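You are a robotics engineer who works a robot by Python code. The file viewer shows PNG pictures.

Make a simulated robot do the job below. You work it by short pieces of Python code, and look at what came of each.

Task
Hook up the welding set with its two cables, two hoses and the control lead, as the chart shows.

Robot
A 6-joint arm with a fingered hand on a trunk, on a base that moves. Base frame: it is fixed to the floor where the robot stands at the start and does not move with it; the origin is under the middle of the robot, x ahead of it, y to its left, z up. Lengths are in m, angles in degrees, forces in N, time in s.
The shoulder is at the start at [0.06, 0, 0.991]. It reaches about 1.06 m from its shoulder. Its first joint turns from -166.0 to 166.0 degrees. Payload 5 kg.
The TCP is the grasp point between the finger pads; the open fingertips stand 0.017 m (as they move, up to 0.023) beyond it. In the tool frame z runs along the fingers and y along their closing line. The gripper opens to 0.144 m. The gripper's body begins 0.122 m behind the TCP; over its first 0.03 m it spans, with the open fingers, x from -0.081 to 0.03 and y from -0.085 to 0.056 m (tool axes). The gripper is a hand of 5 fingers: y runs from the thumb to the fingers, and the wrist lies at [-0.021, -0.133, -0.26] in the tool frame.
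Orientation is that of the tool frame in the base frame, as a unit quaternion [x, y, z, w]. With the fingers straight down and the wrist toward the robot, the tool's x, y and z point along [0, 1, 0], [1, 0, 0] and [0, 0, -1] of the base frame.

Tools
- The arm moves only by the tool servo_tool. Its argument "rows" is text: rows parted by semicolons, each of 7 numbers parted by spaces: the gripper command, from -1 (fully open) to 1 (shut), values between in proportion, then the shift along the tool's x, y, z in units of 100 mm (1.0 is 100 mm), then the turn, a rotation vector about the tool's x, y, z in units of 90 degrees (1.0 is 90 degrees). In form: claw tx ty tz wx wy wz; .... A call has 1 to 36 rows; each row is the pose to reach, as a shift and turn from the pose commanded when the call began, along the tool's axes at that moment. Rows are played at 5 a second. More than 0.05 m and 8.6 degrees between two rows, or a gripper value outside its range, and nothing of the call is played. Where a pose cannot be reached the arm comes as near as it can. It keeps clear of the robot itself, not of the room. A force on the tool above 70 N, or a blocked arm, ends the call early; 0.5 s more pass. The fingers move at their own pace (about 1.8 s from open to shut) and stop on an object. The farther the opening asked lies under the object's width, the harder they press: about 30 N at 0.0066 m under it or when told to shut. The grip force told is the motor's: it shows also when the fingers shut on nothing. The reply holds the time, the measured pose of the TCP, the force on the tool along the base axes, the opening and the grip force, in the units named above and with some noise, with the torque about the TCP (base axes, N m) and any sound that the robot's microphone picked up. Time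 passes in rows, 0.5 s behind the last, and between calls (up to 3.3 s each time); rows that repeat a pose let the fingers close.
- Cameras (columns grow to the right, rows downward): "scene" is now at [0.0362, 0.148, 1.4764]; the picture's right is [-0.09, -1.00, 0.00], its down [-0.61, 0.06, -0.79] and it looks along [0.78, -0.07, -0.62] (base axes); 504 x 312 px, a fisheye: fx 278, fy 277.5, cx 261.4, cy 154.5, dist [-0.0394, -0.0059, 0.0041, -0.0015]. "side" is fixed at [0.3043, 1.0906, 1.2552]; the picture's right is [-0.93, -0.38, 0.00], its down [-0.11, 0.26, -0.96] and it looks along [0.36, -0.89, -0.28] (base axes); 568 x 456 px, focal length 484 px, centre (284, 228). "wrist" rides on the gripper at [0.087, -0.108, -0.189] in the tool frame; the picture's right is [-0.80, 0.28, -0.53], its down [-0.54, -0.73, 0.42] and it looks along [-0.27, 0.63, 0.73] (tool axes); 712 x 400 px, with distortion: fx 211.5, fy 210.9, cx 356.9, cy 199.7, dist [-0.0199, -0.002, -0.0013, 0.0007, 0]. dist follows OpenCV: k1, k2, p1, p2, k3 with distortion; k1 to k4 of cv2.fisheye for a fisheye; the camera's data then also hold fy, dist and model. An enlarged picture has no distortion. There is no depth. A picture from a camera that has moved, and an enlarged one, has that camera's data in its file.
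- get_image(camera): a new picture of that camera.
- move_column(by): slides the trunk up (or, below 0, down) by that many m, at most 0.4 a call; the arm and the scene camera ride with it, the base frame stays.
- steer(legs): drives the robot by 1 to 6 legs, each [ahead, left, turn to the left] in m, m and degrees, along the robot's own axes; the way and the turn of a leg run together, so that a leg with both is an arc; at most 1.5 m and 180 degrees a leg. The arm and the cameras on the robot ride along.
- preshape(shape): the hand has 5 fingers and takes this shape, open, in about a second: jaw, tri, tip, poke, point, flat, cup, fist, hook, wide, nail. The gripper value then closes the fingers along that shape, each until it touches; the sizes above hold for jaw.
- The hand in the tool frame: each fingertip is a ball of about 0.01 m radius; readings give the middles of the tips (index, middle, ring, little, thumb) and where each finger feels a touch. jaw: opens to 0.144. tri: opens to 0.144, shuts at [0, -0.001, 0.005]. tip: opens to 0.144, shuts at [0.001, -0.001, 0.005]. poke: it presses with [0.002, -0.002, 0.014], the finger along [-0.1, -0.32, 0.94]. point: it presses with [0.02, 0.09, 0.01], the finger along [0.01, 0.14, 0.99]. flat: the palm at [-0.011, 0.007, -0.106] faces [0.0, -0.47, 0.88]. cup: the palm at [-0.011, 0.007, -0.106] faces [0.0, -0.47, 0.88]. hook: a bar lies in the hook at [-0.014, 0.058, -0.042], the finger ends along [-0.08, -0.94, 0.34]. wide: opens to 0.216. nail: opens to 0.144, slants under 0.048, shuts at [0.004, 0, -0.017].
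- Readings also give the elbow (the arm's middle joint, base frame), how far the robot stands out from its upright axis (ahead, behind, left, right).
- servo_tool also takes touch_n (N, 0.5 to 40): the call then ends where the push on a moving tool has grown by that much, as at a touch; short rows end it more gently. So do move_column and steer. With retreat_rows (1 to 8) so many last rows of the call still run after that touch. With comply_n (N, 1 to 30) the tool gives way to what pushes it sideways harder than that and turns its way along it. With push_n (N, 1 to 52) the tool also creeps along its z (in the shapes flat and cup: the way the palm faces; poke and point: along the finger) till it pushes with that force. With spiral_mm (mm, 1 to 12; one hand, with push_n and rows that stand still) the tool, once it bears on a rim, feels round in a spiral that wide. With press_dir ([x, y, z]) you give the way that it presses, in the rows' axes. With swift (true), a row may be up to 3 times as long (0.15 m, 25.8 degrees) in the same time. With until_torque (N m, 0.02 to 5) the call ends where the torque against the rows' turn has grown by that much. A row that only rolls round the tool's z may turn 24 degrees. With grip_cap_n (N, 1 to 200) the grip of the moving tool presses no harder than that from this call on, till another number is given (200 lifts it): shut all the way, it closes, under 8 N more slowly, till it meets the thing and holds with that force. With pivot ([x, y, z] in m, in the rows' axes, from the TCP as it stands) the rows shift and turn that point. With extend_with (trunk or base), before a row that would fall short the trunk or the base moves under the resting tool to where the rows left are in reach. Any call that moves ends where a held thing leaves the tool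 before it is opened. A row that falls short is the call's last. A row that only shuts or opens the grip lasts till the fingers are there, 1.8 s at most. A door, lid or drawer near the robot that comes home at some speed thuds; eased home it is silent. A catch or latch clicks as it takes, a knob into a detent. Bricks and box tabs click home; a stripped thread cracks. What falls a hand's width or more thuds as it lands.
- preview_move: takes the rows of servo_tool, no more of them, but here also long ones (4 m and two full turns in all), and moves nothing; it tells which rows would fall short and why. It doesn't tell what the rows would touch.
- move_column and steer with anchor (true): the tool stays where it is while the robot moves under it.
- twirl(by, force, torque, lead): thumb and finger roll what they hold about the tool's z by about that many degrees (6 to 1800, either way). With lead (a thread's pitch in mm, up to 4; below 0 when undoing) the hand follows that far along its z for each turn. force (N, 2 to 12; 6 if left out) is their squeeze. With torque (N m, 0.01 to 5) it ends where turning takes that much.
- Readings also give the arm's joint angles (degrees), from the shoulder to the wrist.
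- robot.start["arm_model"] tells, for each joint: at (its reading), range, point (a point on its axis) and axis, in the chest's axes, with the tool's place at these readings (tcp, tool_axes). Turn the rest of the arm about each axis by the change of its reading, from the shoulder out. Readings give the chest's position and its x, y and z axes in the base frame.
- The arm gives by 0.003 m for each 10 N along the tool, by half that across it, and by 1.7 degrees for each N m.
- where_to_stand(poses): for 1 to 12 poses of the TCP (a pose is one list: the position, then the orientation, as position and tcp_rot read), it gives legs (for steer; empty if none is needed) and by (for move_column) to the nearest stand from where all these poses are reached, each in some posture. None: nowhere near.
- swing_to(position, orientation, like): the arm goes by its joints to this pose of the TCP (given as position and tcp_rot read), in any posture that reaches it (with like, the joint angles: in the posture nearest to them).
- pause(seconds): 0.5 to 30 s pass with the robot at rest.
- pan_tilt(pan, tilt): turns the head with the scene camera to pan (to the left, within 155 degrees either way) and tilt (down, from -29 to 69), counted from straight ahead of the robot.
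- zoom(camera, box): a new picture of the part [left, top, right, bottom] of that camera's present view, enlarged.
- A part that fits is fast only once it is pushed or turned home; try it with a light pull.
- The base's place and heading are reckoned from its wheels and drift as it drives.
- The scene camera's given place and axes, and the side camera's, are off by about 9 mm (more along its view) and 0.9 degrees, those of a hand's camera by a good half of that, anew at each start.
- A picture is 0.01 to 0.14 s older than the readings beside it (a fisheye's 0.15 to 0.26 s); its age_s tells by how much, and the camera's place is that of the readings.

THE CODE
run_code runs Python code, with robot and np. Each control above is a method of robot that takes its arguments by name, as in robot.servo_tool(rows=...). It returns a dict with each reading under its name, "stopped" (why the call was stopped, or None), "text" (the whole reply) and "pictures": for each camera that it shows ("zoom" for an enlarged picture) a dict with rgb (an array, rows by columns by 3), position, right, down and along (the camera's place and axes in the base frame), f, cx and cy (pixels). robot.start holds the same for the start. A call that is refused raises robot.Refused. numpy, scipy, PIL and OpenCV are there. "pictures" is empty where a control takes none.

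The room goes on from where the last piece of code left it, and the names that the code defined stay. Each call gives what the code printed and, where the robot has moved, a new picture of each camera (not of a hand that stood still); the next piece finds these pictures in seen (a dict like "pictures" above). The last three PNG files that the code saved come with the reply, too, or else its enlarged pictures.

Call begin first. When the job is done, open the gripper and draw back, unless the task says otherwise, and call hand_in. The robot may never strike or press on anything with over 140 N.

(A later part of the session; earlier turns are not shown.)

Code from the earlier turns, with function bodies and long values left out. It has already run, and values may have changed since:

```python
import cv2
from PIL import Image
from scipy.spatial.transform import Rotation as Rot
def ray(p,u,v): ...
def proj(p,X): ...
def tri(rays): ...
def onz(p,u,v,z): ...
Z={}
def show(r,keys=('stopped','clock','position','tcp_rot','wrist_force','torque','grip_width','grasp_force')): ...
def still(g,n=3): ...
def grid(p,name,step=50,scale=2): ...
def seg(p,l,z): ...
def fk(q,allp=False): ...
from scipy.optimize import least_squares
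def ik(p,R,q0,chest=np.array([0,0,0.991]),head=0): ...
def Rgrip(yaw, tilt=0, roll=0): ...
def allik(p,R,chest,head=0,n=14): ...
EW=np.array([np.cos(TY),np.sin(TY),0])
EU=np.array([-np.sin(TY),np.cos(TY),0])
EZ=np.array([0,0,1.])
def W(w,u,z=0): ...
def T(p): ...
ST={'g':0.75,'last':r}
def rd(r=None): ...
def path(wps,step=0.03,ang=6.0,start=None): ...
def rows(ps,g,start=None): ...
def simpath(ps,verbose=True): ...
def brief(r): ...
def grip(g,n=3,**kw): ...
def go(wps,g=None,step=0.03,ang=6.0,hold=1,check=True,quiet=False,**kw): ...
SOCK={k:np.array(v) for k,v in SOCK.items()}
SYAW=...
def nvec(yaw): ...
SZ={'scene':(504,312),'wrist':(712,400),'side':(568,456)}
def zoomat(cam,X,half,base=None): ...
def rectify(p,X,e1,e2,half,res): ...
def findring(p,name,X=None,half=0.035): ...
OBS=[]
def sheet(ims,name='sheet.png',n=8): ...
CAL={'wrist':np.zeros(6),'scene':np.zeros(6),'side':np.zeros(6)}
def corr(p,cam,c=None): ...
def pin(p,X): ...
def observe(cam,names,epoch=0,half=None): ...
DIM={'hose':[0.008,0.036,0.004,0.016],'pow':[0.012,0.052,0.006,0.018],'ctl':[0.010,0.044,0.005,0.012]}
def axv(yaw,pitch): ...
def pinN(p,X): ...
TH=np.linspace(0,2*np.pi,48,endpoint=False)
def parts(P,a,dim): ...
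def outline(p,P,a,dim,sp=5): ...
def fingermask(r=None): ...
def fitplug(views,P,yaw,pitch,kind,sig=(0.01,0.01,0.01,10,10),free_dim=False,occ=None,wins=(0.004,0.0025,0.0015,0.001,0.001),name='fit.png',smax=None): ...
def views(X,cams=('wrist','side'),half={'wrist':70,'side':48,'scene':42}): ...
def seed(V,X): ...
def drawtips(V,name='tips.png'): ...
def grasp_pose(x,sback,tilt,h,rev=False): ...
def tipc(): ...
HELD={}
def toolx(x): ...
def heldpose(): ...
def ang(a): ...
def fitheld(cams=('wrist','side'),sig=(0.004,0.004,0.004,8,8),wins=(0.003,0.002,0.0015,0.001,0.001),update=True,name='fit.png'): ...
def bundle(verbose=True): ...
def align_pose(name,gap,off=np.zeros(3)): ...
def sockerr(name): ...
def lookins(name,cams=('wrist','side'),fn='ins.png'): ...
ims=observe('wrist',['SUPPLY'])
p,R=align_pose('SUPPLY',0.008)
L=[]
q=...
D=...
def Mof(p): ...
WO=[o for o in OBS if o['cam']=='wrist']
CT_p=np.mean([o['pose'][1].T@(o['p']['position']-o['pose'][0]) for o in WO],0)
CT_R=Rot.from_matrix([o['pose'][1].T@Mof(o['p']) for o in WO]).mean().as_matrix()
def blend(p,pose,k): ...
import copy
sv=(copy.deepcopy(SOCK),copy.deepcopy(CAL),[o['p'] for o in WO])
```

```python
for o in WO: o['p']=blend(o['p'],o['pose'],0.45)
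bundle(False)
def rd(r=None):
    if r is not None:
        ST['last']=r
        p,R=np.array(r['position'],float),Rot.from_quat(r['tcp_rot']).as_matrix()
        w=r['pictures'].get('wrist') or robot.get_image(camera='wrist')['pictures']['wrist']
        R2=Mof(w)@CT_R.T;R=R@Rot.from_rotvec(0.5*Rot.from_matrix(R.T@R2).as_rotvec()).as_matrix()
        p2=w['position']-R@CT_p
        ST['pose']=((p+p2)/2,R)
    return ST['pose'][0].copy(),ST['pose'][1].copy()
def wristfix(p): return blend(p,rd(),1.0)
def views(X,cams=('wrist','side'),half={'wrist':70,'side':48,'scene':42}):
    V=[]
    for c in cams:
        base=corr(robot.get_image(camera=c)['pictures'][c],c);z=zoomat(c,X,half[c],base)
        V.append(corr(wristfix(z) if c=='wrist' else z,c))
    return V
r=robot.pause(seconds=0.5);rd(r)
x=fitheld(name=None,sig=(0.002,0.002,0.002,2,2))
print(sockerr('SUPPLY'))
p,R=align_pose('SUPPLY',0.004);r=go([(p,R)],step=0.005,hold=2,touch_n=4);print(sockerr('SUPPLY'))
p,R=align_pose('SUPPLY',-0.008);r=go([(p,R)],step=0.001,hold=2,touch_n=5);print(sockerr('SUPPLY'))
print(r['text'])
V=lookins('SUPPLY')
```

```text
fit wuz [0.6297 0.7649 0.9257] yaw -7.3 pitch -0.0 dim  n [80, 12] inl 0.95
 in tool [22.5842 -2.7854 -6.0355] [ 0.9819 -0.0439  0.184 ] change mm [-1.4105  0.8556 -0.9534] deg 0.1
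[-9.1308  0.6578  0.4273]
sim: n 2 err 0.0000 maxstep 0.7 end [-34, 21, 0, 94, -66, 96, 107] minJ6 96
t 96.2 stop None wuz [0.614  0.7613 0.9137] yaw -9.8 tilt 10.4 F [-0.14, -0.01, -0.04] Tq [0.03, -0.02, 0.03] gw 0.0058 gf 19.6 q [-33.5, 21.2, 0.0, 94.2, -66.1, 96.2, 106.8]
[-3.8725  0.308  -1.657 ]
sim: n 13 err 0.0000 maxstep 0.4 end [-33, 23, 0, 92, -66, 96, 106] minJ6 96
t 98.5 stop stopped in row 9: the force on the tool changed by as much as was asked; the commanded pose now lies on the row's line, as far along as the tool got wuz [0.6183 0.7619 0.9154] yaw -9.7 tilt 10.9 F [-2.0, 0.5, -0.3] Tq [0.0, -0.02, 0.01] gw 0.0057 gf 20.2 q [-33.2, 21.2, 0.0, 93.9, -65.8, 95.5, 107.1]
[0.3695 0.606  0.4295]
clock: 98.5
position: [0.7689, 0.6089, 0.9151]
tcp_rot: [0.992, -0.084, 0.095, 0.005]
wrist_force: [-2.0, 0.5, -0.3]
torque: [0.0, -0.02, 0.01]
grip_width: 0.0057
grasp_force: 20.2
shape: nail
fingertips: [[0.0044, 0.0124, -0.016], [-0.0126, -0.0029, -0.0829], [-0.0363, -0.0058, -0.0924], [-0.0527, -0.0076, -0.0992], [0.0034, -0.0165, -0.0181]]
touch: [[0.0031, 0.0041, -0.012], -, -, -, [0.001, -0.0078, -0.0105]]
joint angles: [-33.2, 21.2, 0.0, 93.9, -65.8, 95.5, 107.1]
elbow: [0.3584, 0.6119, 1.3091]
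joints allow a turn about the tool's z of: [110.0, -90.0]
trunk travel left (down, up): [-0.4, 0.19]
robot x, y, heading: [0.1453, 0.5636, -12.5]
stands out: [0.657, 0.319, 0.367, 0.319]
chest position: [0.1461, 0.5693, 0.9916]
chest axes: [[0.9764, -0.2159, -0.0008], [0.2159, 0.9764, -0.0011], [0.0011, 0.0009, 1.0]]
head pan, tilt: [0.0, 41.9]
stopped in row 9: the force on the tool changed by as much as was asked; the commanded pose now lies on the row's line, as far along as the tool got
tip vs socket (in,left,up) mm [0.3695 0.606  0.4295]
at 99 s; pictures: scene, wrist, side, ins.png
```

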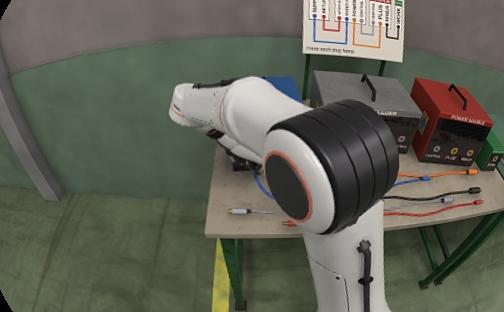

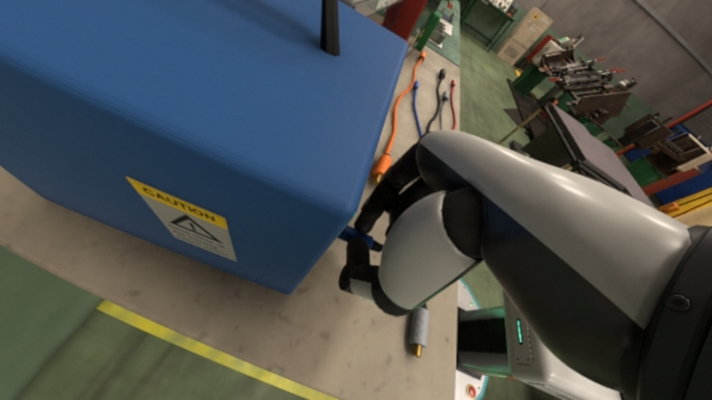

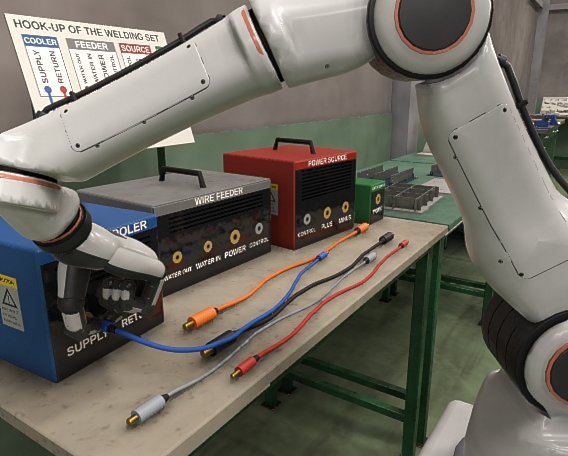

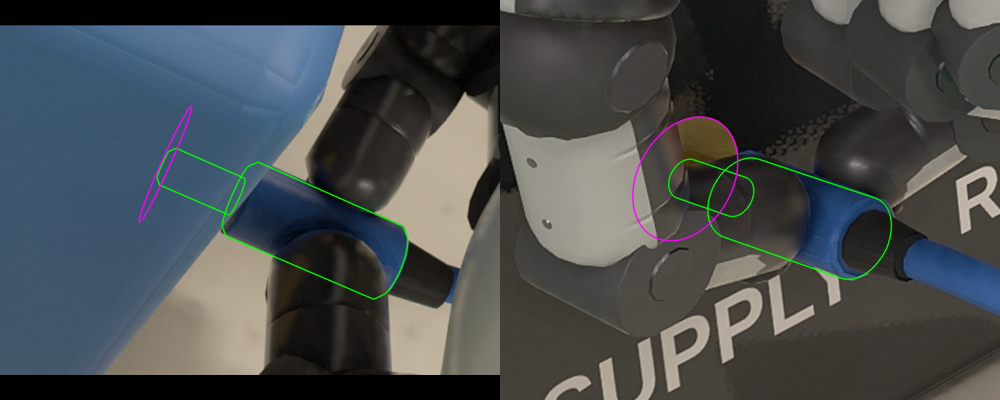

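```python
r=grip(1,4,grip_cap_n=35)
r=robot.servo_tool(rows=still(1,4),push_n=10,spiral_mm=3,press_dir=[float(v) for v in HELD['a']]);brief(r)
print(r['text'])
V=lookins('SUPPLY')
```

```text
t 99.4 stop None wuz [0.6178 0.7619 0.9153] yaw -9.8 tilt 10.9 F [-2.5, 0.09, -0.46] Tq [-0.01, -0.01, 0.01] gw 0.0046 gf 29.9 q [-33.2, 21.2, 0.0, 94.0, -65.8, 95.5, 107.2]
t 106.1 stop stopped in row 4: it sank and bears again, or is held from two sides; the commanded pose is now the measured one wuz [0.6287 0.7619 0.9141] yaw -8.7 tilt 11.6 F [-5.51, 0.39, -0.25] Tq [-0.01, -0.03, 0.05] gw 0.0043 gf 29.9 q [-33.1, 22.2, 0.0, 93.0, -66.7, 94.6, 107.1]
clock: 106.1
position: [0.7785, 0.6068, 0.9133]
tcp_rot: [0.992, -0.076, 0.101, 0.012]
wrist_force: [-1.5, 0.6, 0.6]
mean force: [-5.51, 0.39, -0.25]
torque: [-0.01, -0.03, 0.05]
grip_width: 0.0043
grasp_force: 29.9
shape: nail
fingertips: [[0.0056, 0.0123, -0.0166], [-0.0126, -0.0029, -0.0829], [-0.0363, -0.0058, -0.0924], [-0.0527, -0.0076, -0.0992], [0.0043, -0.016, -0.0168]]
touch: [[0.0018, 0.0061, -0.0114], -, -, -, [0.0027, -0.0083, -0.0095]]
joint angles: [-33.1, 22.2, 0.0, 93.0, -66.7, 94.6, 107.1]
elbow: [0.3639, 0.6133, 1.3033]
joints allow a turn about the tool's z of: [110.0, -90.0]
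the tool went since the first touch: [0.0105, -0.0016, -0.0017]
trunk travel left (down, up): [-0.4, 0.19]
robot x, y, heading: [0.1454, 0.5636, -12.5]
stands out: [0.662, 0.319, 0.369, 0.319]
chest position: [0.1462, 0.5693, 0.9916]
chest axes: [[0.9764, -0.2159, -0.0009], [0.2159, 0.9764, -0.0012], [0.0011, 0.001, 1.0]]
head pan, tilt: [0.0, 41.9]
stopped in row 4: it sank and bears again, or is held from two sides; the commanded pose is now the measured one
tip vs socket (in,left,up) mm [10.5799  0.284  -0.4466]
at 106 s; pictures: scene, wrist, side, ins.png
```

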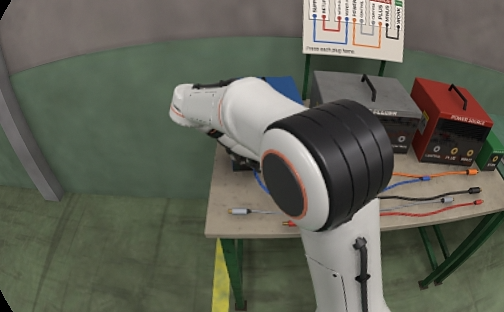

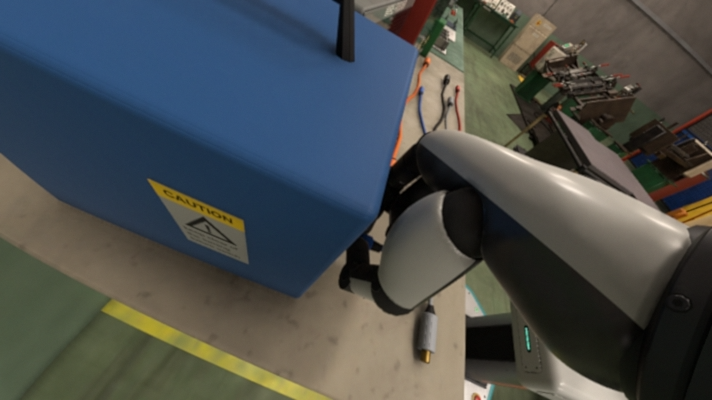

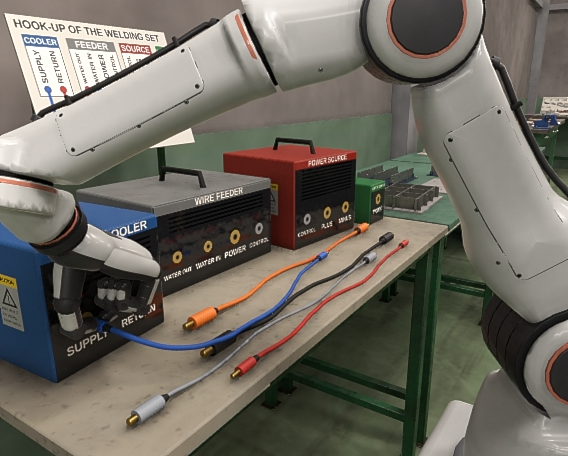

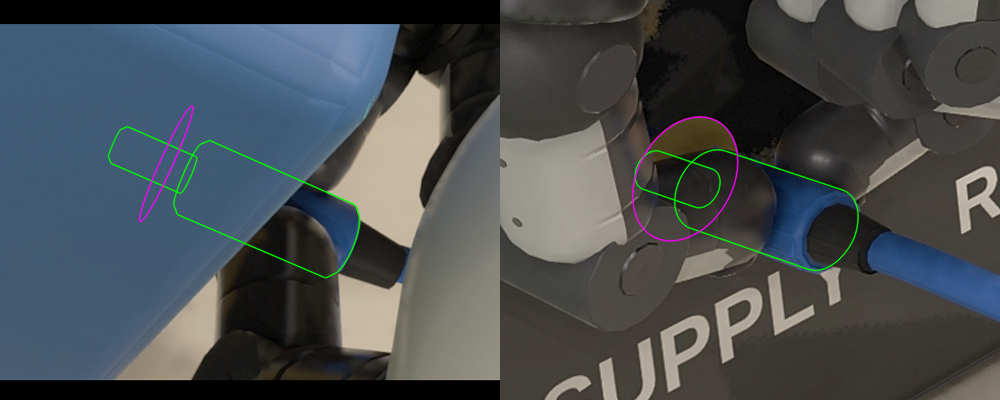

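```python
def extra(r):
    for l in r['text'].split('\n'):
        if not any(l.startswith(k) for k in ('clock','position','tcp_rot','wrist_force','mean force','torque','grip_width','grasp_force','shape','fingertips','joint','elbow','trunk','robot x','stands','chest','head','stopped in')): print('  |',l)
p,R=rd();n=nvec(SYAW['SUPPLY'])
r=go([(p+n*0.009,R)],step=0.0007,hold=2,touch_n=22);extra(r);print(sockerr('SUPPLY'))
V=lookins('SUPPLY')
```

```text
sim: n 13 err 0.0000 maxstep 0.3 end [-33, 24, 0, 91, -67, 95, 106] minJ6 95
t 109.2 stop None wuz [0.6319 0.763  0.9144] yaw -8.9 tilt 11.6 F [-18.38, 2.78, 3.48] Tq [0.01, -0.24, 0.02] gw 0.0043 gf 29.8 q [-32.8, 23.0, 0.0, 92.0, -66.7, 94.8, 107.0]
  | touch: [[0.0023, 0.0071, -0.0106], -, -, -, [0.0032, -0.0074, -0.0095]]
[13.8639  0.9232 -0.2014]
tip vs socket (in,left,up) mm [13.8639  0.9232 -0.2014]
at 109 s; pictures: scene, wrist, side, ins.png
```

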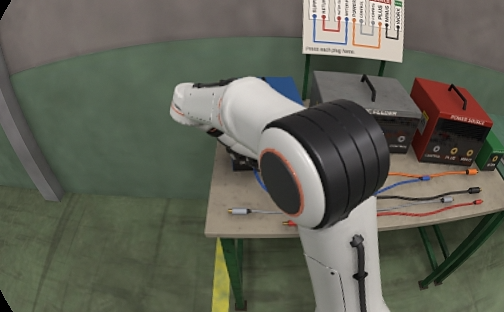

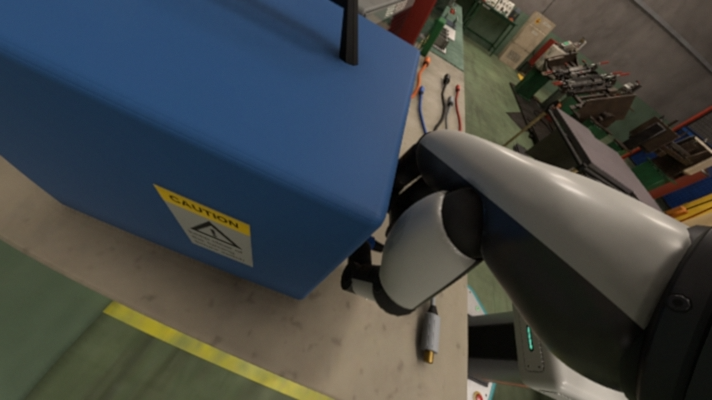

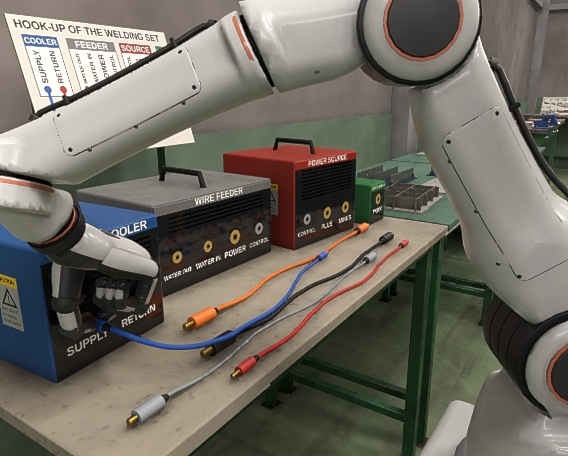

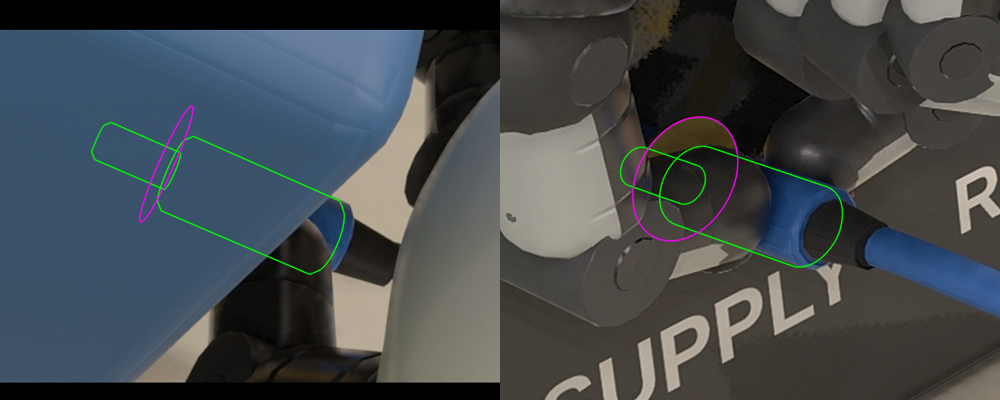

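```python
r=go([(rd()[0]+n*0.005+[0,0,0.0004],rd()[1])],step=0.0005,hold=2,touch_n=14);extra(r);print(sockerr('SUPPLY'))
V=lookins('SUPPLY')
```

```text
sim: n 11 err 0.0000 maxstep 0.4 end [-33, 24, 0, 91, -67, 95, 106] minJ6 95
t 112.0 stop None wuz [0.6368 0.7634 0.9143] yaw -9.0 tilt 11.7 F [-16.85, 1.66, 2.25] Tq [-0.05, -0.19, -0.03] gw 0.0043 gf 29.2 q [-32.6, 23.6, 0.0, 91.0, -66.8, 95.1, 106.5]
  | touch: [[0.0007, 0.0063, -0.0094], -, -, -, [0.0015, -0.0081, -0.0112]]
  | heard: snap
[18.7736  0.8642 -0.2105]
tip vs socket (in,left,up) mm [18.7736  0.8642 -0.2105]
at 112 s; pictures: scene, wrist, side, ins.png
```

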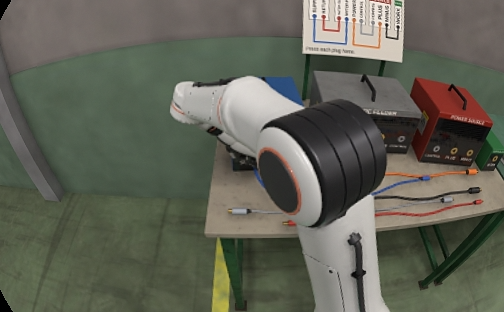

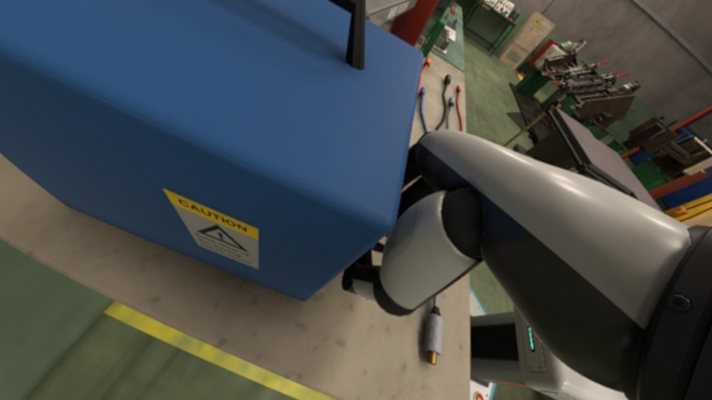

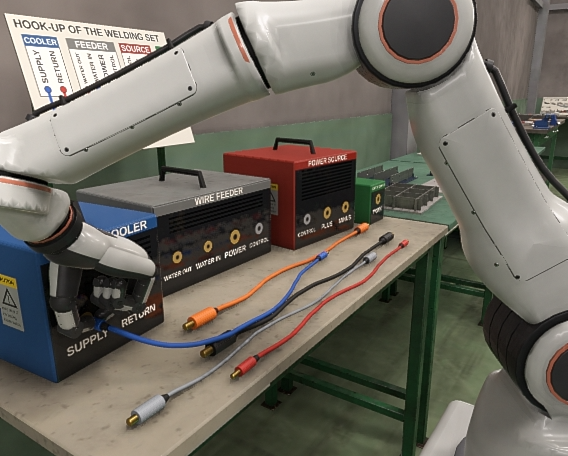

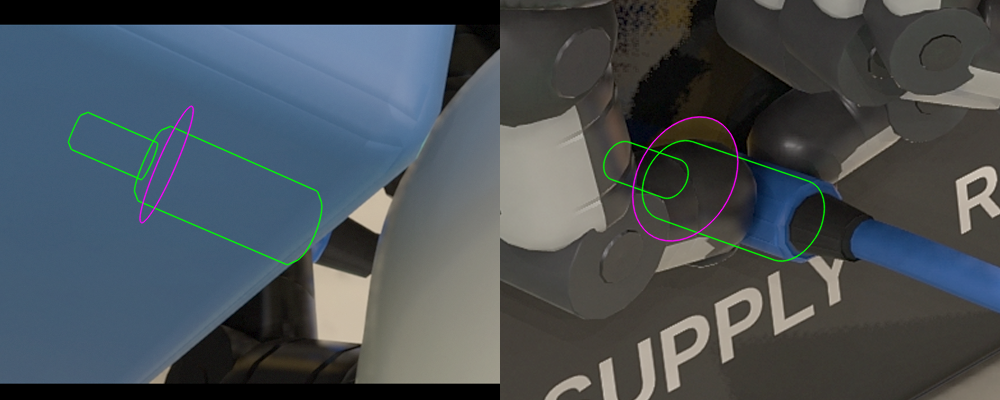

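```python
def shift(d,step=0.001,**kw):
    p,R=rd();return go([(p+np.array(d),R)],step=step,check=False,**kw)
r=shift(-n*0.003,hold=3)
r=shift(-n*0.002,hold=3)
print('axial',np.array(r['mean force'])@n,sockerr('SUPPLY'))
```

```text
t 113.3 stop None wuz [0.6368 0.7632 0.9144] yaw -8.8 tilt 11.7 F [-12.59, 2.22, 3.02] Tq [-0.03, -0.16, -0.02] gw 0.0043 gf 30.5 q [-32.6, 23.5, 0.0, 91.1, -66.8, 95.0, 106.4]
t 114.6 stop None wuz [0.6364 0.7628 0.9144] yaw -8.7 tilt 11.7 F [-6.89, 1.21, 2.41] Tq [-0.04, -0.09, 0.05] gw 0.0043 gf 30.0 q [-32.7, 23.3, 0.0, 91.3, -66.8, 94.9, 106.5]
axial -6.98732350466956 [18.3337  0.4241 -0.1453]
at 115 s; pictures: scene, wrist, side
```

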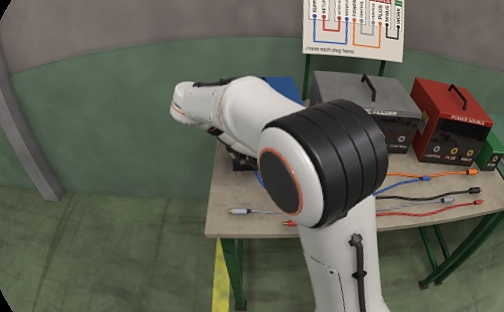

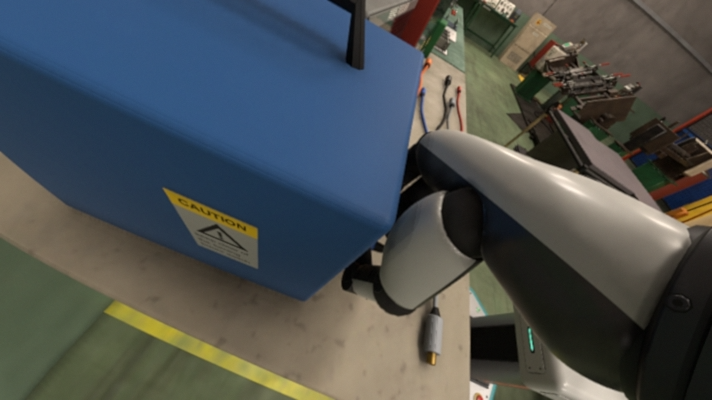

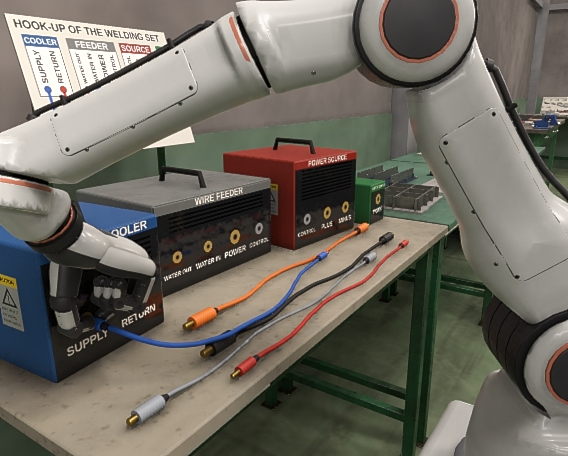

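```python
def pulltest(name,target=3.0):
    n=nvec(SYAW[name])
    for i in range(14):
        f=np.array(ST['last'].get('mean force',ST['last']['wrist_force']))@n
        if f>target-0.5: break
        r=shift(-n*float(np.clip((target-f)/4000,0.0007,0.004)),hold=3,quiet=True)
        print('  axial %.1f depth %.1f'%(np.array(r['mean force'])@n,sockerr(name)[0]),r.get('heard',''))
    return f
f=pulltest('SUPPLY')
def release(name,g):
    n=nvec(SYAW[name]);r=grip(g,6)
    p,R=rd()
    return go([(p-n*0.008+[0,0,0.012],R),(p-n*0.03+[0,0,0.06],R)],step=0.01)
if f>2: 
    r=release('SUPPLY',0.55)
    p,R=rd();r=go([(W(0.55,0.70,1.03),Rgrip(20,12))])
    def checkplug(name,kind,cams=('wrist','side'),fn='fit.png'):
        V=views(SOCK[name]-nvec(SYAW[name])*0.015,cams)
        x=fitplug(V,SOCK[name],SYAW[name],0,kind,sig=(0.003,0.003,0.003,3,3),wins=(0.003,0.002,0.0015,0.001),name=fn)
        print(name,'body face vs panel mm %.1f'%((x[:3]-SOCK[name])@nvec(SYAW[name])*1000));return V
    V=checkplug('SUPPLY','hose')
```

```text
axial -1.7 depth 17.6 
  axial 2.4 depth 17.7 
  axial 2.9 depth 17.7 
t 120.7 stop None wuz [0.6345 0.7629 0.9137] yaw -8.7 tilt 11.5 F [0.7, -0.08, 0.54] Tq [-0.03, 0.02, -0.02] gw 0.0335 gf 0.0 q [-32.8, 23.1, 0.0, 91.8, -66.8, 94.9, 106.6]
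sim: n 8 err 0.0000 maxstep 1.1 end [-34, 17, 0, 92, -69, 103, 101] minJ6 95
t 122.7 stop None wuz [0.6039 0.7608 0.9747] yaw -8.6 tilt 11.6 F [-0.4, -1.0, 0.2] Tq [-0.04, 0.06, 0.0] gw 0.0335 gf 0.0 q [-34.3, 16.0, 0.0, 92.8, -69.1, 102.2, 100.7]
sim: n 5 err 0.0000 maxstep 5.4 end [-29, -10, 0, 114, -62, 79, 82] minJ6 79
t 124.2 stop None wuz [0.5494 0.6978 1.0286] yaw 20.0 tilt 12.1 F [0.3, 0.4, 0.3] Tq [0.03, 0.02, -0.03] gw 0.0335 gf 0.0 q [-28.5, -10.4, 0.0, 115.1, -62.0, 78.4, 81.5]
fit wuz [0.6553 0.7664 0.925 ] yaw -5.7 pitch 2.1 dim  n [77, 75] inl 0.94
SUPPLY body face vs panel mm 1.0
at 124 s; pictures: scene, wrist, side, fit.png
```

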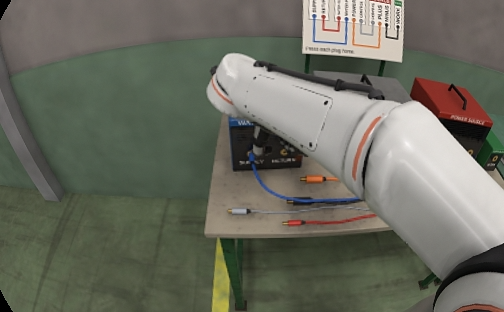

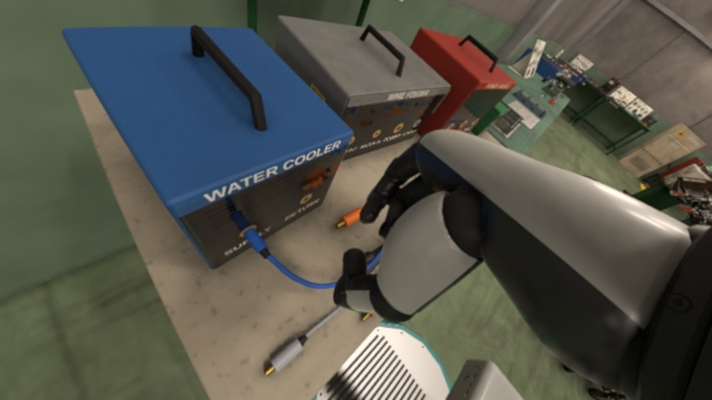

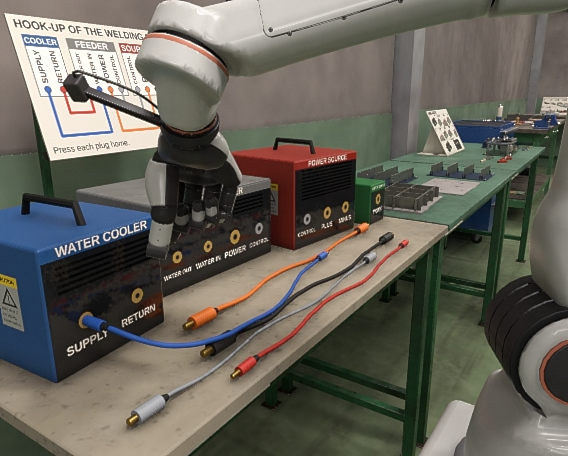

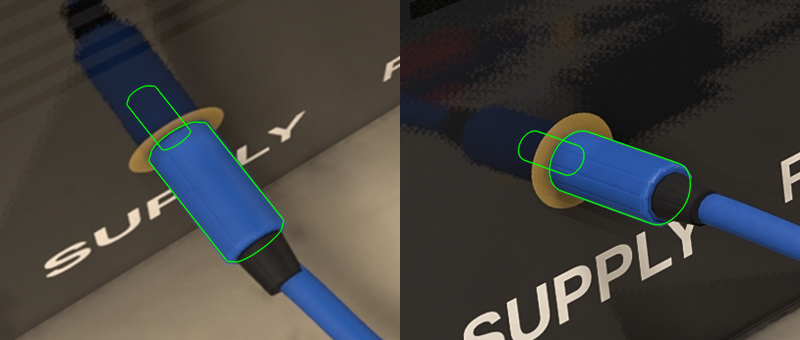

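```python
def bird(cam='scene',u0=-0.35,u1=0.92,w0=0.36,w1=0.80,res=0.001,z=0.857,name='bird.png',boxes=None):
    base=corr(robot.get_image(camera=cam)['pictures'][cam],cam)
    us=np.arange(u1,u0,-res);ws=np.arange(w1,w0,-res)
    G=ws[:,None,None]*EW+us[None,:,None]*EU+z*EZ
    out=np.zeros((len(ws),len(us),3),np.uint8);n=max(1,int(round((u1-u0)/0.35)))
    for c in np.array_split(np.arange(len(us)),n):
        g=G[:,c].reshape(-1,3);uv=proj(base,g[::97]);w,h=SZ[cam]
        l,t=np.clip(uv.min(0)-4,0,[w-20,h-20]);rr,b=np.clip(uv.max(0)+4,[l+20,t+20],[w,h])
        p=corr(robot.zoom(camera=cam,box=[int(l),int(t),int(rr),int(b)])['pictures']['zoom'],cam)
        m=pinN(p,g).reshape(len(ws),len(c),2).astype(np.float32)
        out[:,c]=cv2.remap(np.ascontiguousarray(p['rgb']),m[...,0],m[...,1],cv2.INTER_LINEAR)
    out=(255*(out/255.)**0.8).astype(np.uint8)
    for u in np.arange(np.ceil(u0*10)/10,u1,0.1):
        x=int((u1-u)/res);cv2.line(out,(x,0),(x,8),(255,255,0),1);cv2.putText(out,'%.1f'%u,(x-12,22),0,0.45,(255,255,0),1)
        for w in np.arange(np.ceil(w0*10)/10,w1,0.1): cv2.drawMarker(out,(x,int((w1-w)/res)),(255,255,0),cv2.MARKER_CROSS,7,1)
    for w in np.arange(np.ceil(w0*10)/10,w1,0.1): cv2.putText(out,'%.1f'%w,(2,int((w1-w)/res)+4),0,0.45,(255,255,0),1)
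    for k,X in SOCK.items():
        t=T(X);cv2.circle(out,(int((u1-t[1])/res),int((w1-t[0])/res)),4,(255,0,255),1)
    Image.fromarray(out).save(name);return out
r=go([(W(0.50,0.92,1.25),Rgrip(60,0))])
r=robot.pan_tilt(pan=-25,tilt=42);rd(r)
b=bird()
```

```text
sim: n 11 err 0.0000 maxstep 7.3 end [-51, 7, 0, 64, -72, 114, 24] minJ6 78
t 127.0 stop None wuz [0.4999 0.9209 1.2498] yaw 60.0 tilt -0.4 F [-0.7, -0.3, 0.0] Tq [0.02, 0.01, 0.0] gw 0.0335 gf 0.0 q [-50.9, 7.3, 0.0, 63.1, -72.2, 114.7, 23.2]
at 128 s; pictures: scene, wrist, side, bird.png
```

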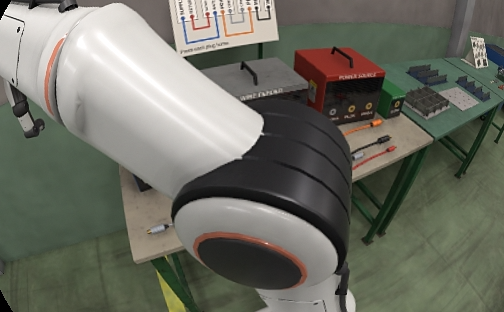

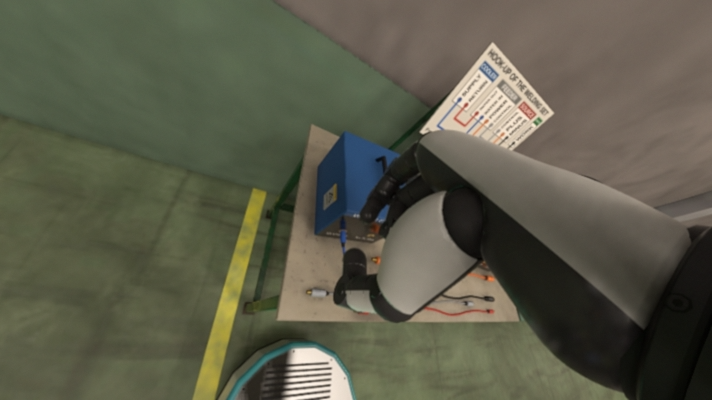

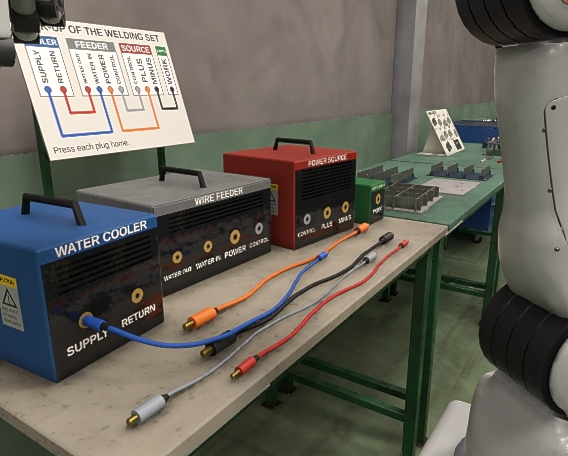

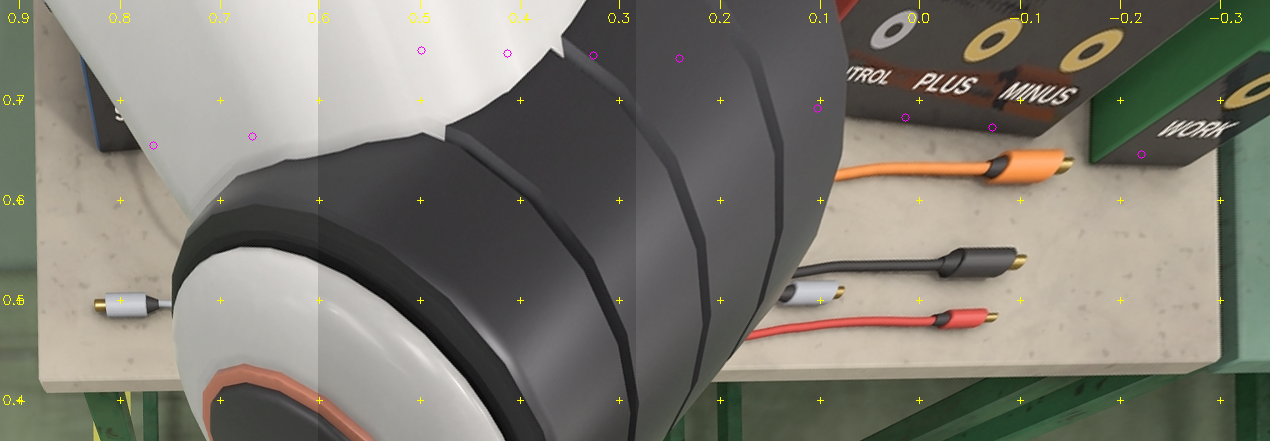

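```python
b=bird('side',z=0.855)
```

```text
at 128 s; pictures: bird.png
```

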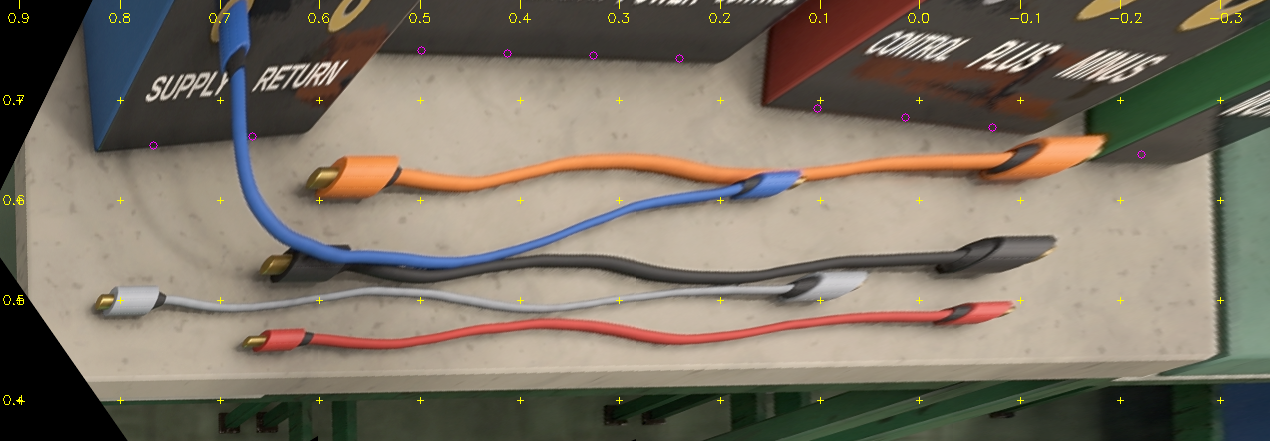

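```python
r=go([(W(0.46,0.80,1.28),Rgrip(78,0))])
r=robot.pan_tilt(pan=-55,tilt=35);rd(r)
base=corr(robot.get_image(camera='scene')['pictures']['scene'],'scene')
Z['g1']=corr(zoomat('scene',W(0.58,-0.45,0.85),62,base),'scene')
Z['g2']=corr(zoomat('side',W(0.52,-0.45,0.85),70),'side')
```

```text
sim: n 5 err 0.0000 maxstep 5.8 end [-38, -14, 0, 81, -52, 99, 4] minJ6 99
t 129.9 stop None wuz [0.4611 0.801  1.281 ] yaw 77.8 tilt 0.2 F [0.9, 0.7, 0.6] Tq [0.01, 0.0, 0.02] gw 0.0335 gf 0.1 q [-37.6, -14.2, 0.0, 81.0, -52.0, 99.2, 3.9]
at 131 s; pictures: scene, wrist, side, 361_zoom.png, 363_zoom.png
```

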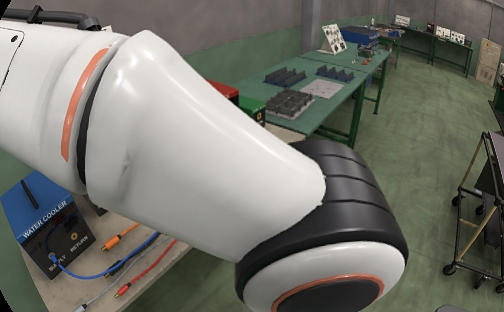

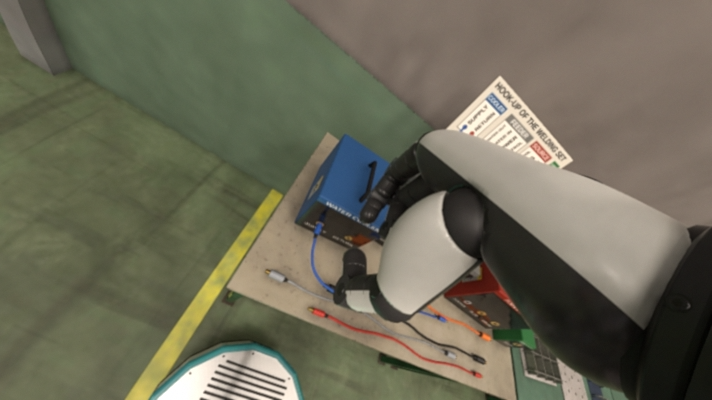

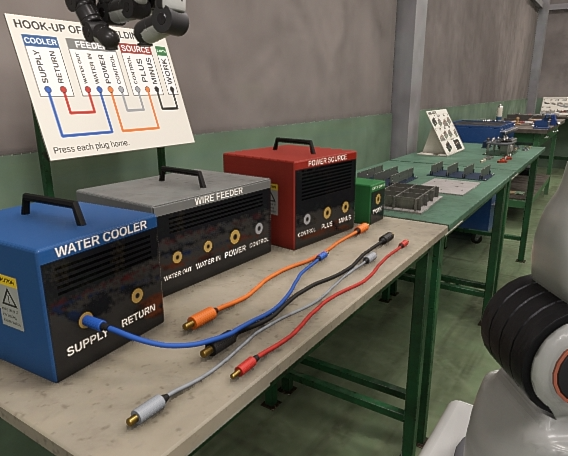

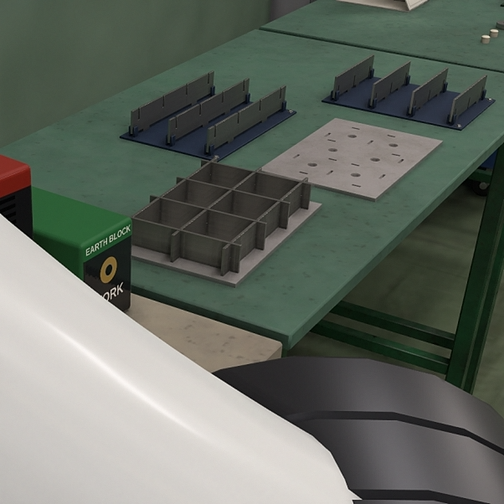

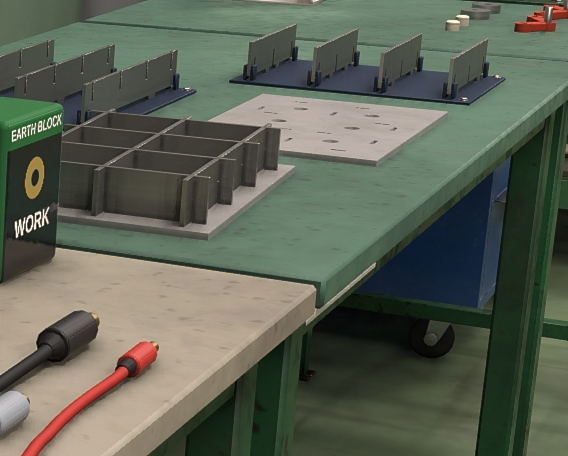

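```python
for k,a,b_ in (('green corner',(289,337),(324,282)),('our corner',(281,344),(314,286)),('tray FL',(234,282),(209,234)),('tray FR',(321,204),(294,167)),('plate FL',(374,196),(377,161))):
    X,e=tri([ray(Z['g1'],*a),ray(Z['g2'],*b_)]);print(k,T(X),np.round(e,4), T(onz(Z['g1'],*a,0.85)),T(onz(Z['g2'],*b_,0.85)))
```

```text
green corner [ 0.4462 -0.3305  0.8484] [0.0015 0.0015] [ 0.4434 -0.3273  0.85  ] [ 0.4466 -0.3269  0.85  ]
our corner [ 0.4465 -0.3085  0.8499] [0.0023 0.0023] [ 0.4437 -0.3072  0.85  ] [ 0.4494 -0.3114  0.85  ]
tray FL [ 0.5629 -0.4044  0.8539] [0.0002 0.0002] [ 0.5661 -0.411   0.85  ] [ 0.5682 -0.4199  0.85  ]
tray FR [ 0.5843 -0.7043  0.8523] [0.0023 0.0023] [ 0.5834 -0.7073  0.85  ] [ 0.5907 -0.7192  0.85  ]
plate FL [ 0.5287 -0.7766  0.8532] [0.0006 0.0006] [ 0.5306 -0.7833  0.85  ] [ 0.5333 -0.7928  0.85  ]
at 131 s; pictures: none, as the robot has not moved
```

```python
DR={'th':0.,'t':np.zeros(3)}
def DRm(): return Rot.from_euler('z',DR['th']).as_matrix()
def rd(r=None):
    if r is not None:
        ST['last']=r
        p,R=np.array(r['position'],float),Rot.from_quat(r['tcp_rot']).as_matrix()
        w=r['pictures'].get('wrist') or robot.get_image(camera='wrist')['pictures']['wrist']
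        R2=Mof(w)@CT_R.T;R=R@Rot.from_rotvec(0.5*Rot.from_matrix(R.T@R2).as_rotvec()).as_matrix()
        p2=w['position']-R@CT_p
        ST['pose']=((p+p2)/2,R)
    D=DRm();return D@ST['pose'][0]+DR['t'],D@ST['pose'][1]
corr0=corr
def corr(p,cam,c=None):
    if cam=='wrist': p=blend(p,rd(),1.0)
    elif cam=='scene':
        D=DRm();p=dict(p);p['position']=D@p['position']+DR['t']
        for k in('right','down','along'):p[k]=D@p[k]
    return corr0(p,cam,c)
def wristfix(p): return p
def simpath(ps,verbose=True):
    r=ST['last'];q=np.array(r['joint angles'],float);ch=DRm()@np.array(r['chest position'])+DR['t'];hd=r['robot x, y, heading'][2]+np.degrees(DR['th'])
    Q=[q];worst=0
    for p,R in ps:
        q,e=ik(p,R,q,ch,hd);Q.append(q);worst=max(worst,e)
    Q=np.array(Q);d=np.abs(np.diff(Q,axis=0)).max()
    if verbose: print('sim: n',len(ps),'err %.4f maxstep %.1f'%(worst,d),'end',np.round(Q[-1]).astype(int).tolist(),'minJ6',round(np.abs(Q[:,5]).min()),'minJ2',round(Q[:,1].min()))
    return Q,worst,d
LOC=[]
def look(cam,names,half=None):
    base=corr(robot.get_image(camera=cam)['pictures'][cam],cam);ims=[];w,h=SZ[cam]
    for nme in names:
        X=SOCK[nme]
        if (X-base['position'])@base['along']<0.05: continue
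        u,v=proj(base,X)[0]
        if not(10<u<w-10 and 10<v<h-10):continue
        p=corr(zoomat(cam,X,half or {'wrist':60,'side':48,'scene':42}[cam],base),cam)
        o,im=findring(p,nme)
        if o is not None:
            O,d=ray(p,*o[0])
            if cam!='side': D=DRm();O,d=D.T@(O-DR['t']),D.T@d
            LOC.append((cam,nme,O,d))
        cv2.putText(im,nme+(' %.1f'%(o[1]*1000) if o else ' --'),(5,25),0,0.8,(0,255,0),2);ims.append(cv2.resize(im,(175,175)))
    return ims
def reloc(skip=('WORK',)):
    L=[l for l in LOC if l[0]!='side' and l[1] not in skip];x0=np.r_[DR['th'],DR['t'][:2]]
    def res(x):
        D=Rot.from_euler('z',x[0]).as_matrix();t=np.r_[x[1:],0]
        return np.concatenate([np.cross(SOCK[k]-(D@O+t),D@d)/(0.0006 if c=='wrist' else 0.002) for c,k,O,d in L]+[(x-x0)/[0.02,0.02,0.02]])
    o=least_squares(res,x0,loss='soft_l1',x_scale=[1e-3]*3);DR['th']=o.x[0];DR['t']=np.r_[o.x[1:],0]
    print('drift deg %.2f'%np.degrees(o.x[0]),DR['t'],'res',[(l[0][0],l[1],round(float(np.linalg.norm(o.fun[3*i:3*i+3])*(0.6 if l[0]=='wrist' else 2)),1)) for i,l in enumerate(L)])
def drive(ahead,left,turn=0,**kw):
    r=robot.steer(legs=[[ahead,left,turn]],**kw);LOC.clear();brief(r);b=DRm()@np.r_[r['robot x, y, heading'][:2],0]+DR['t'];print('base wu',T(b),r['robot x, y, heading'][2]);extra(r);return r
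r=go([(W(0.50,0.62,1.22),Rgrip(78,0))])
r=drive(0,-0.62)
r=robot.pan_tilt(pan=0,tilt=42);rd(r)
ims=look('scene',list(SOCK))+look('wrist',list(SOCK));sheet(ims);reloc()
```

```text
sim: n 7 err 0.0000 maxstep 5.3 end [-2, -22, 0, 97, -24, 81, -21] minJ6 81 minJ2 -22
t 133.6 stop None wuz [0.4996 0.6198 1.2188] yaw 78.0 tilt -0.0 F [0.0, 0.5, 0.8] Tq [-0.02, 0.02, 0.02] gw 0.0335 gf 0.1 q [-2.2, -22.2, 0.0, 97.0, -24.1, 80.5, -21.1]
t 137.0 stop None wuz [ 0.499  -0.0113  1.219 ] yaw 78.0 tilt 0.0 F [0.7, 0.3, 0.4] Tq [0.1, -0.02, 0.01] gw 0.0335 gf 0.0 q [-2.2, -22.2, 0.0, 97.1, -24.0, 80.4, -21.1]
base wu [ 0.0181 -0.0474  0.    ] -12.6
drift deg -0.11 [0.0029 0.0057 0.    ] res [('s', 'RETURN', 2.9), ('s', 'WOUT', 1.5), ('s', 'WIN', 1.1), ('s', 'POWER', 0.3), ('s', 'FCTRL', 0.1), ('s', 'SCTRL', 0.3), ('s', 'PLUS', 1.1), ('s', 'MINUS', 0.7), ('w', 'RETURN', 0.4), ('w', 'WOUT', 0.8), ('w', 'WIN', 0.7), ('w', 'POWER', 0.3), ('w', 'FCTRL', 0.2), ('w', 'SCTRL', 0.7), ('w', 'PLUS', 0.3), ('w', 'MINUS', 0.9)]
at 139 s; pictures: scene, wrist, side, sheet.png
```

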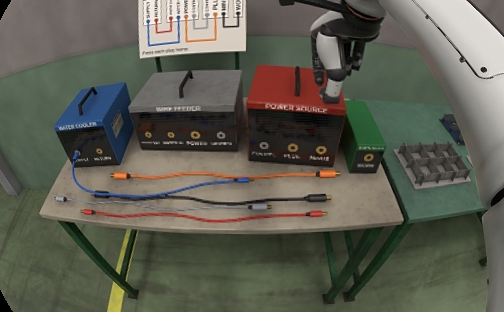

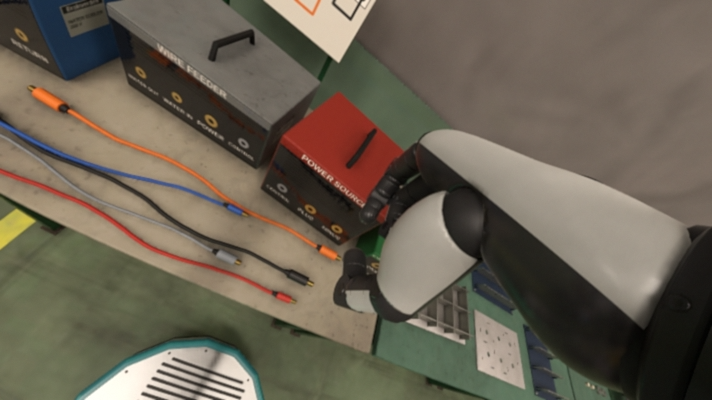

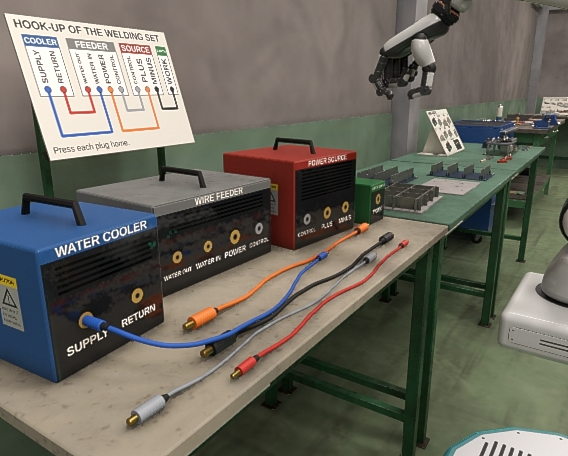

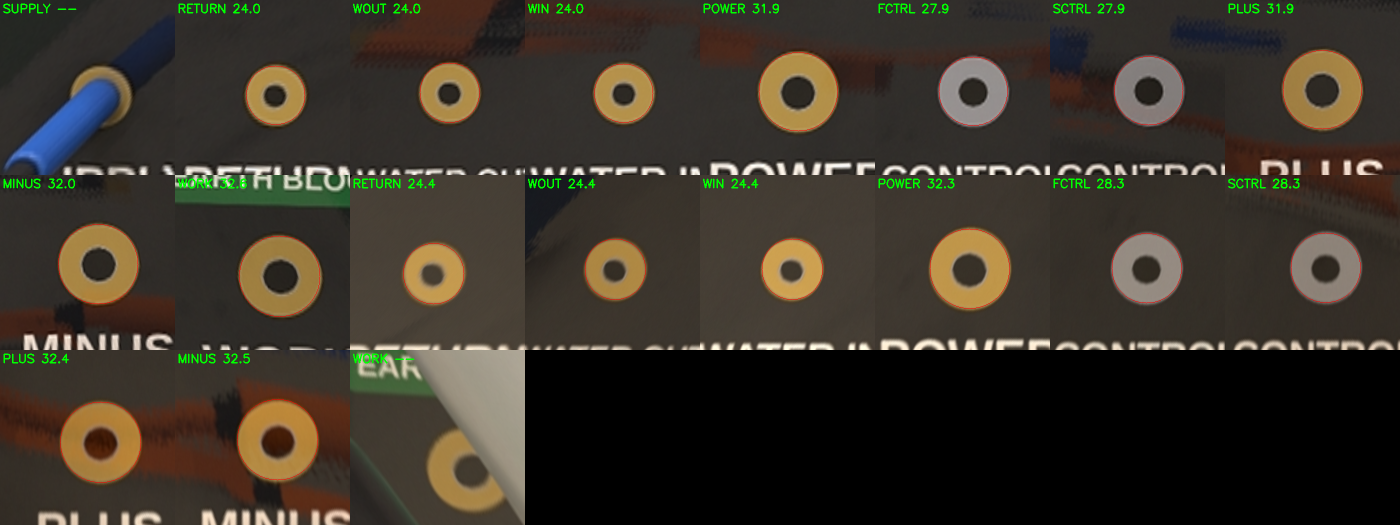

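```python
r=robot.preshape(shape='tip');rd(r);ST['g']=0.6
ims=look('side',['WORK'])
r=go([(W(0.52,-0.30,1.0),Rgrip(70,0))],g=0.6);ims+=look('wrist',['WORK','MINUS','PLUS'])
r=go([(W(0.49,-0.38,0.885),Rgrip(77.5,0))]);ims+=look('wrist',['WORK','MINUS','PLUS'])
r=shift([0,0,-0.025],step=0.002,touch_n=2.5);extra(r)
r=shift([0,0,0.08],step=0.02)
sheet(ims);reloc()
def triname(k):
    return tri([(O,d) if c=='side' else (DRm()@O+DR['t'],DRm()@d) for c,n_,O,d in LOC if n_==k])
X,e=triname('WORK');print(T(X),e)
```

```text
sim: n 13 err 0.0000 maxstep 4.2 end [41, -6, 0, 114, 15, 51, -63] minJ6 51 minJ2 -24
t 143.8 stop None wuz [ 0.522  -0.3007  0.9994] yaw 70.2 tilt 0.0 F [0.7, 0.2, -0.4] Tq [-0.01, -0.01, 0.01] gw 0.0256 gf 0.0 q [40.8, -5.6, 0.0, 113.2, 14.9, 51.4, -62.7]
sim: n 5 err 0.0000 maxstep 6.9 end [52, 9, 0, 114, 32, 49, -96] minJ6 49 minJ2 -6
t 145.3 stop None wuz [ 0.4892 -0.3792  0.8846] yaw 77.0 tilt 0.1 F [-0.1, -0.6, -0.2] Tq [-0.01, -0.04, 0.04] gw 0.0256 gf 0.0 q [52.7, 8.2, 0.0, 115.0, 33.6, 48.7, -96.4]
t 147.9 stop stopped in row 10: the force on the tool changed by as much as was asked; the commanded pose now lies on the row's line, as far along as the tool got wuz [ 0.4896 -0.3801  0.8691] yaw 77.5 tilt 0.1 F [-1.0, -0.2, -1.4] Tq [0.01, 0.0, -0.03] gw 0.0258 gf 0.0 q [52.7, 9.7, 0.0, 115.6, 35.7, 47.3, -98.7]
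t 149.0 stop None wuz [ 0.4896 -0.3804  0.9496] yaw 77.5 tilt -0.1 F [0.0, 0.4, 0.3] Tq [0.02, -0.02, 0.01] gw 0.0258 gf 0.0 q [52.7, 4.2, 0.0, 110.0, 25.2, 56.7, -90.6]
drift deg -0.18 [0.0027 0.0069 0.    ] res [('s', 'RETURN', 2.7), ('s', 'WOUT', 1.3), ('s', 'WIN', 0.9), ('s', 'POWER', 0.2), ('s', 'FCTRL', 0.4), ('s', 'SCTRL', 0.7), ('s', 'PLUS', 1.3), ('s', 'MINUS', 0.9), ('w', 'RETURN', 0.6), ('w', 'WOUT', 0.9), ('w', 'WIN', 0.9), ('w', 'POWER', 0.5), ('w', 'FCTRL', 0.4), ('w', 'SCTRL', 0.5), ('w', 'PLUS', 0.5), ('w', 'MINUS', 0.7), ('w', 'MINUS', 1.8), ('w', 'PLUS', 0.9)]
[ 0.6402 -0.2222  0.9243] [0.0014568612972518872, 0.0007397703902948525, 0.0010608401991350127, 0.00041226372603762765]
at 149 s; pictures: scene, wrist, side, sheet.png
```

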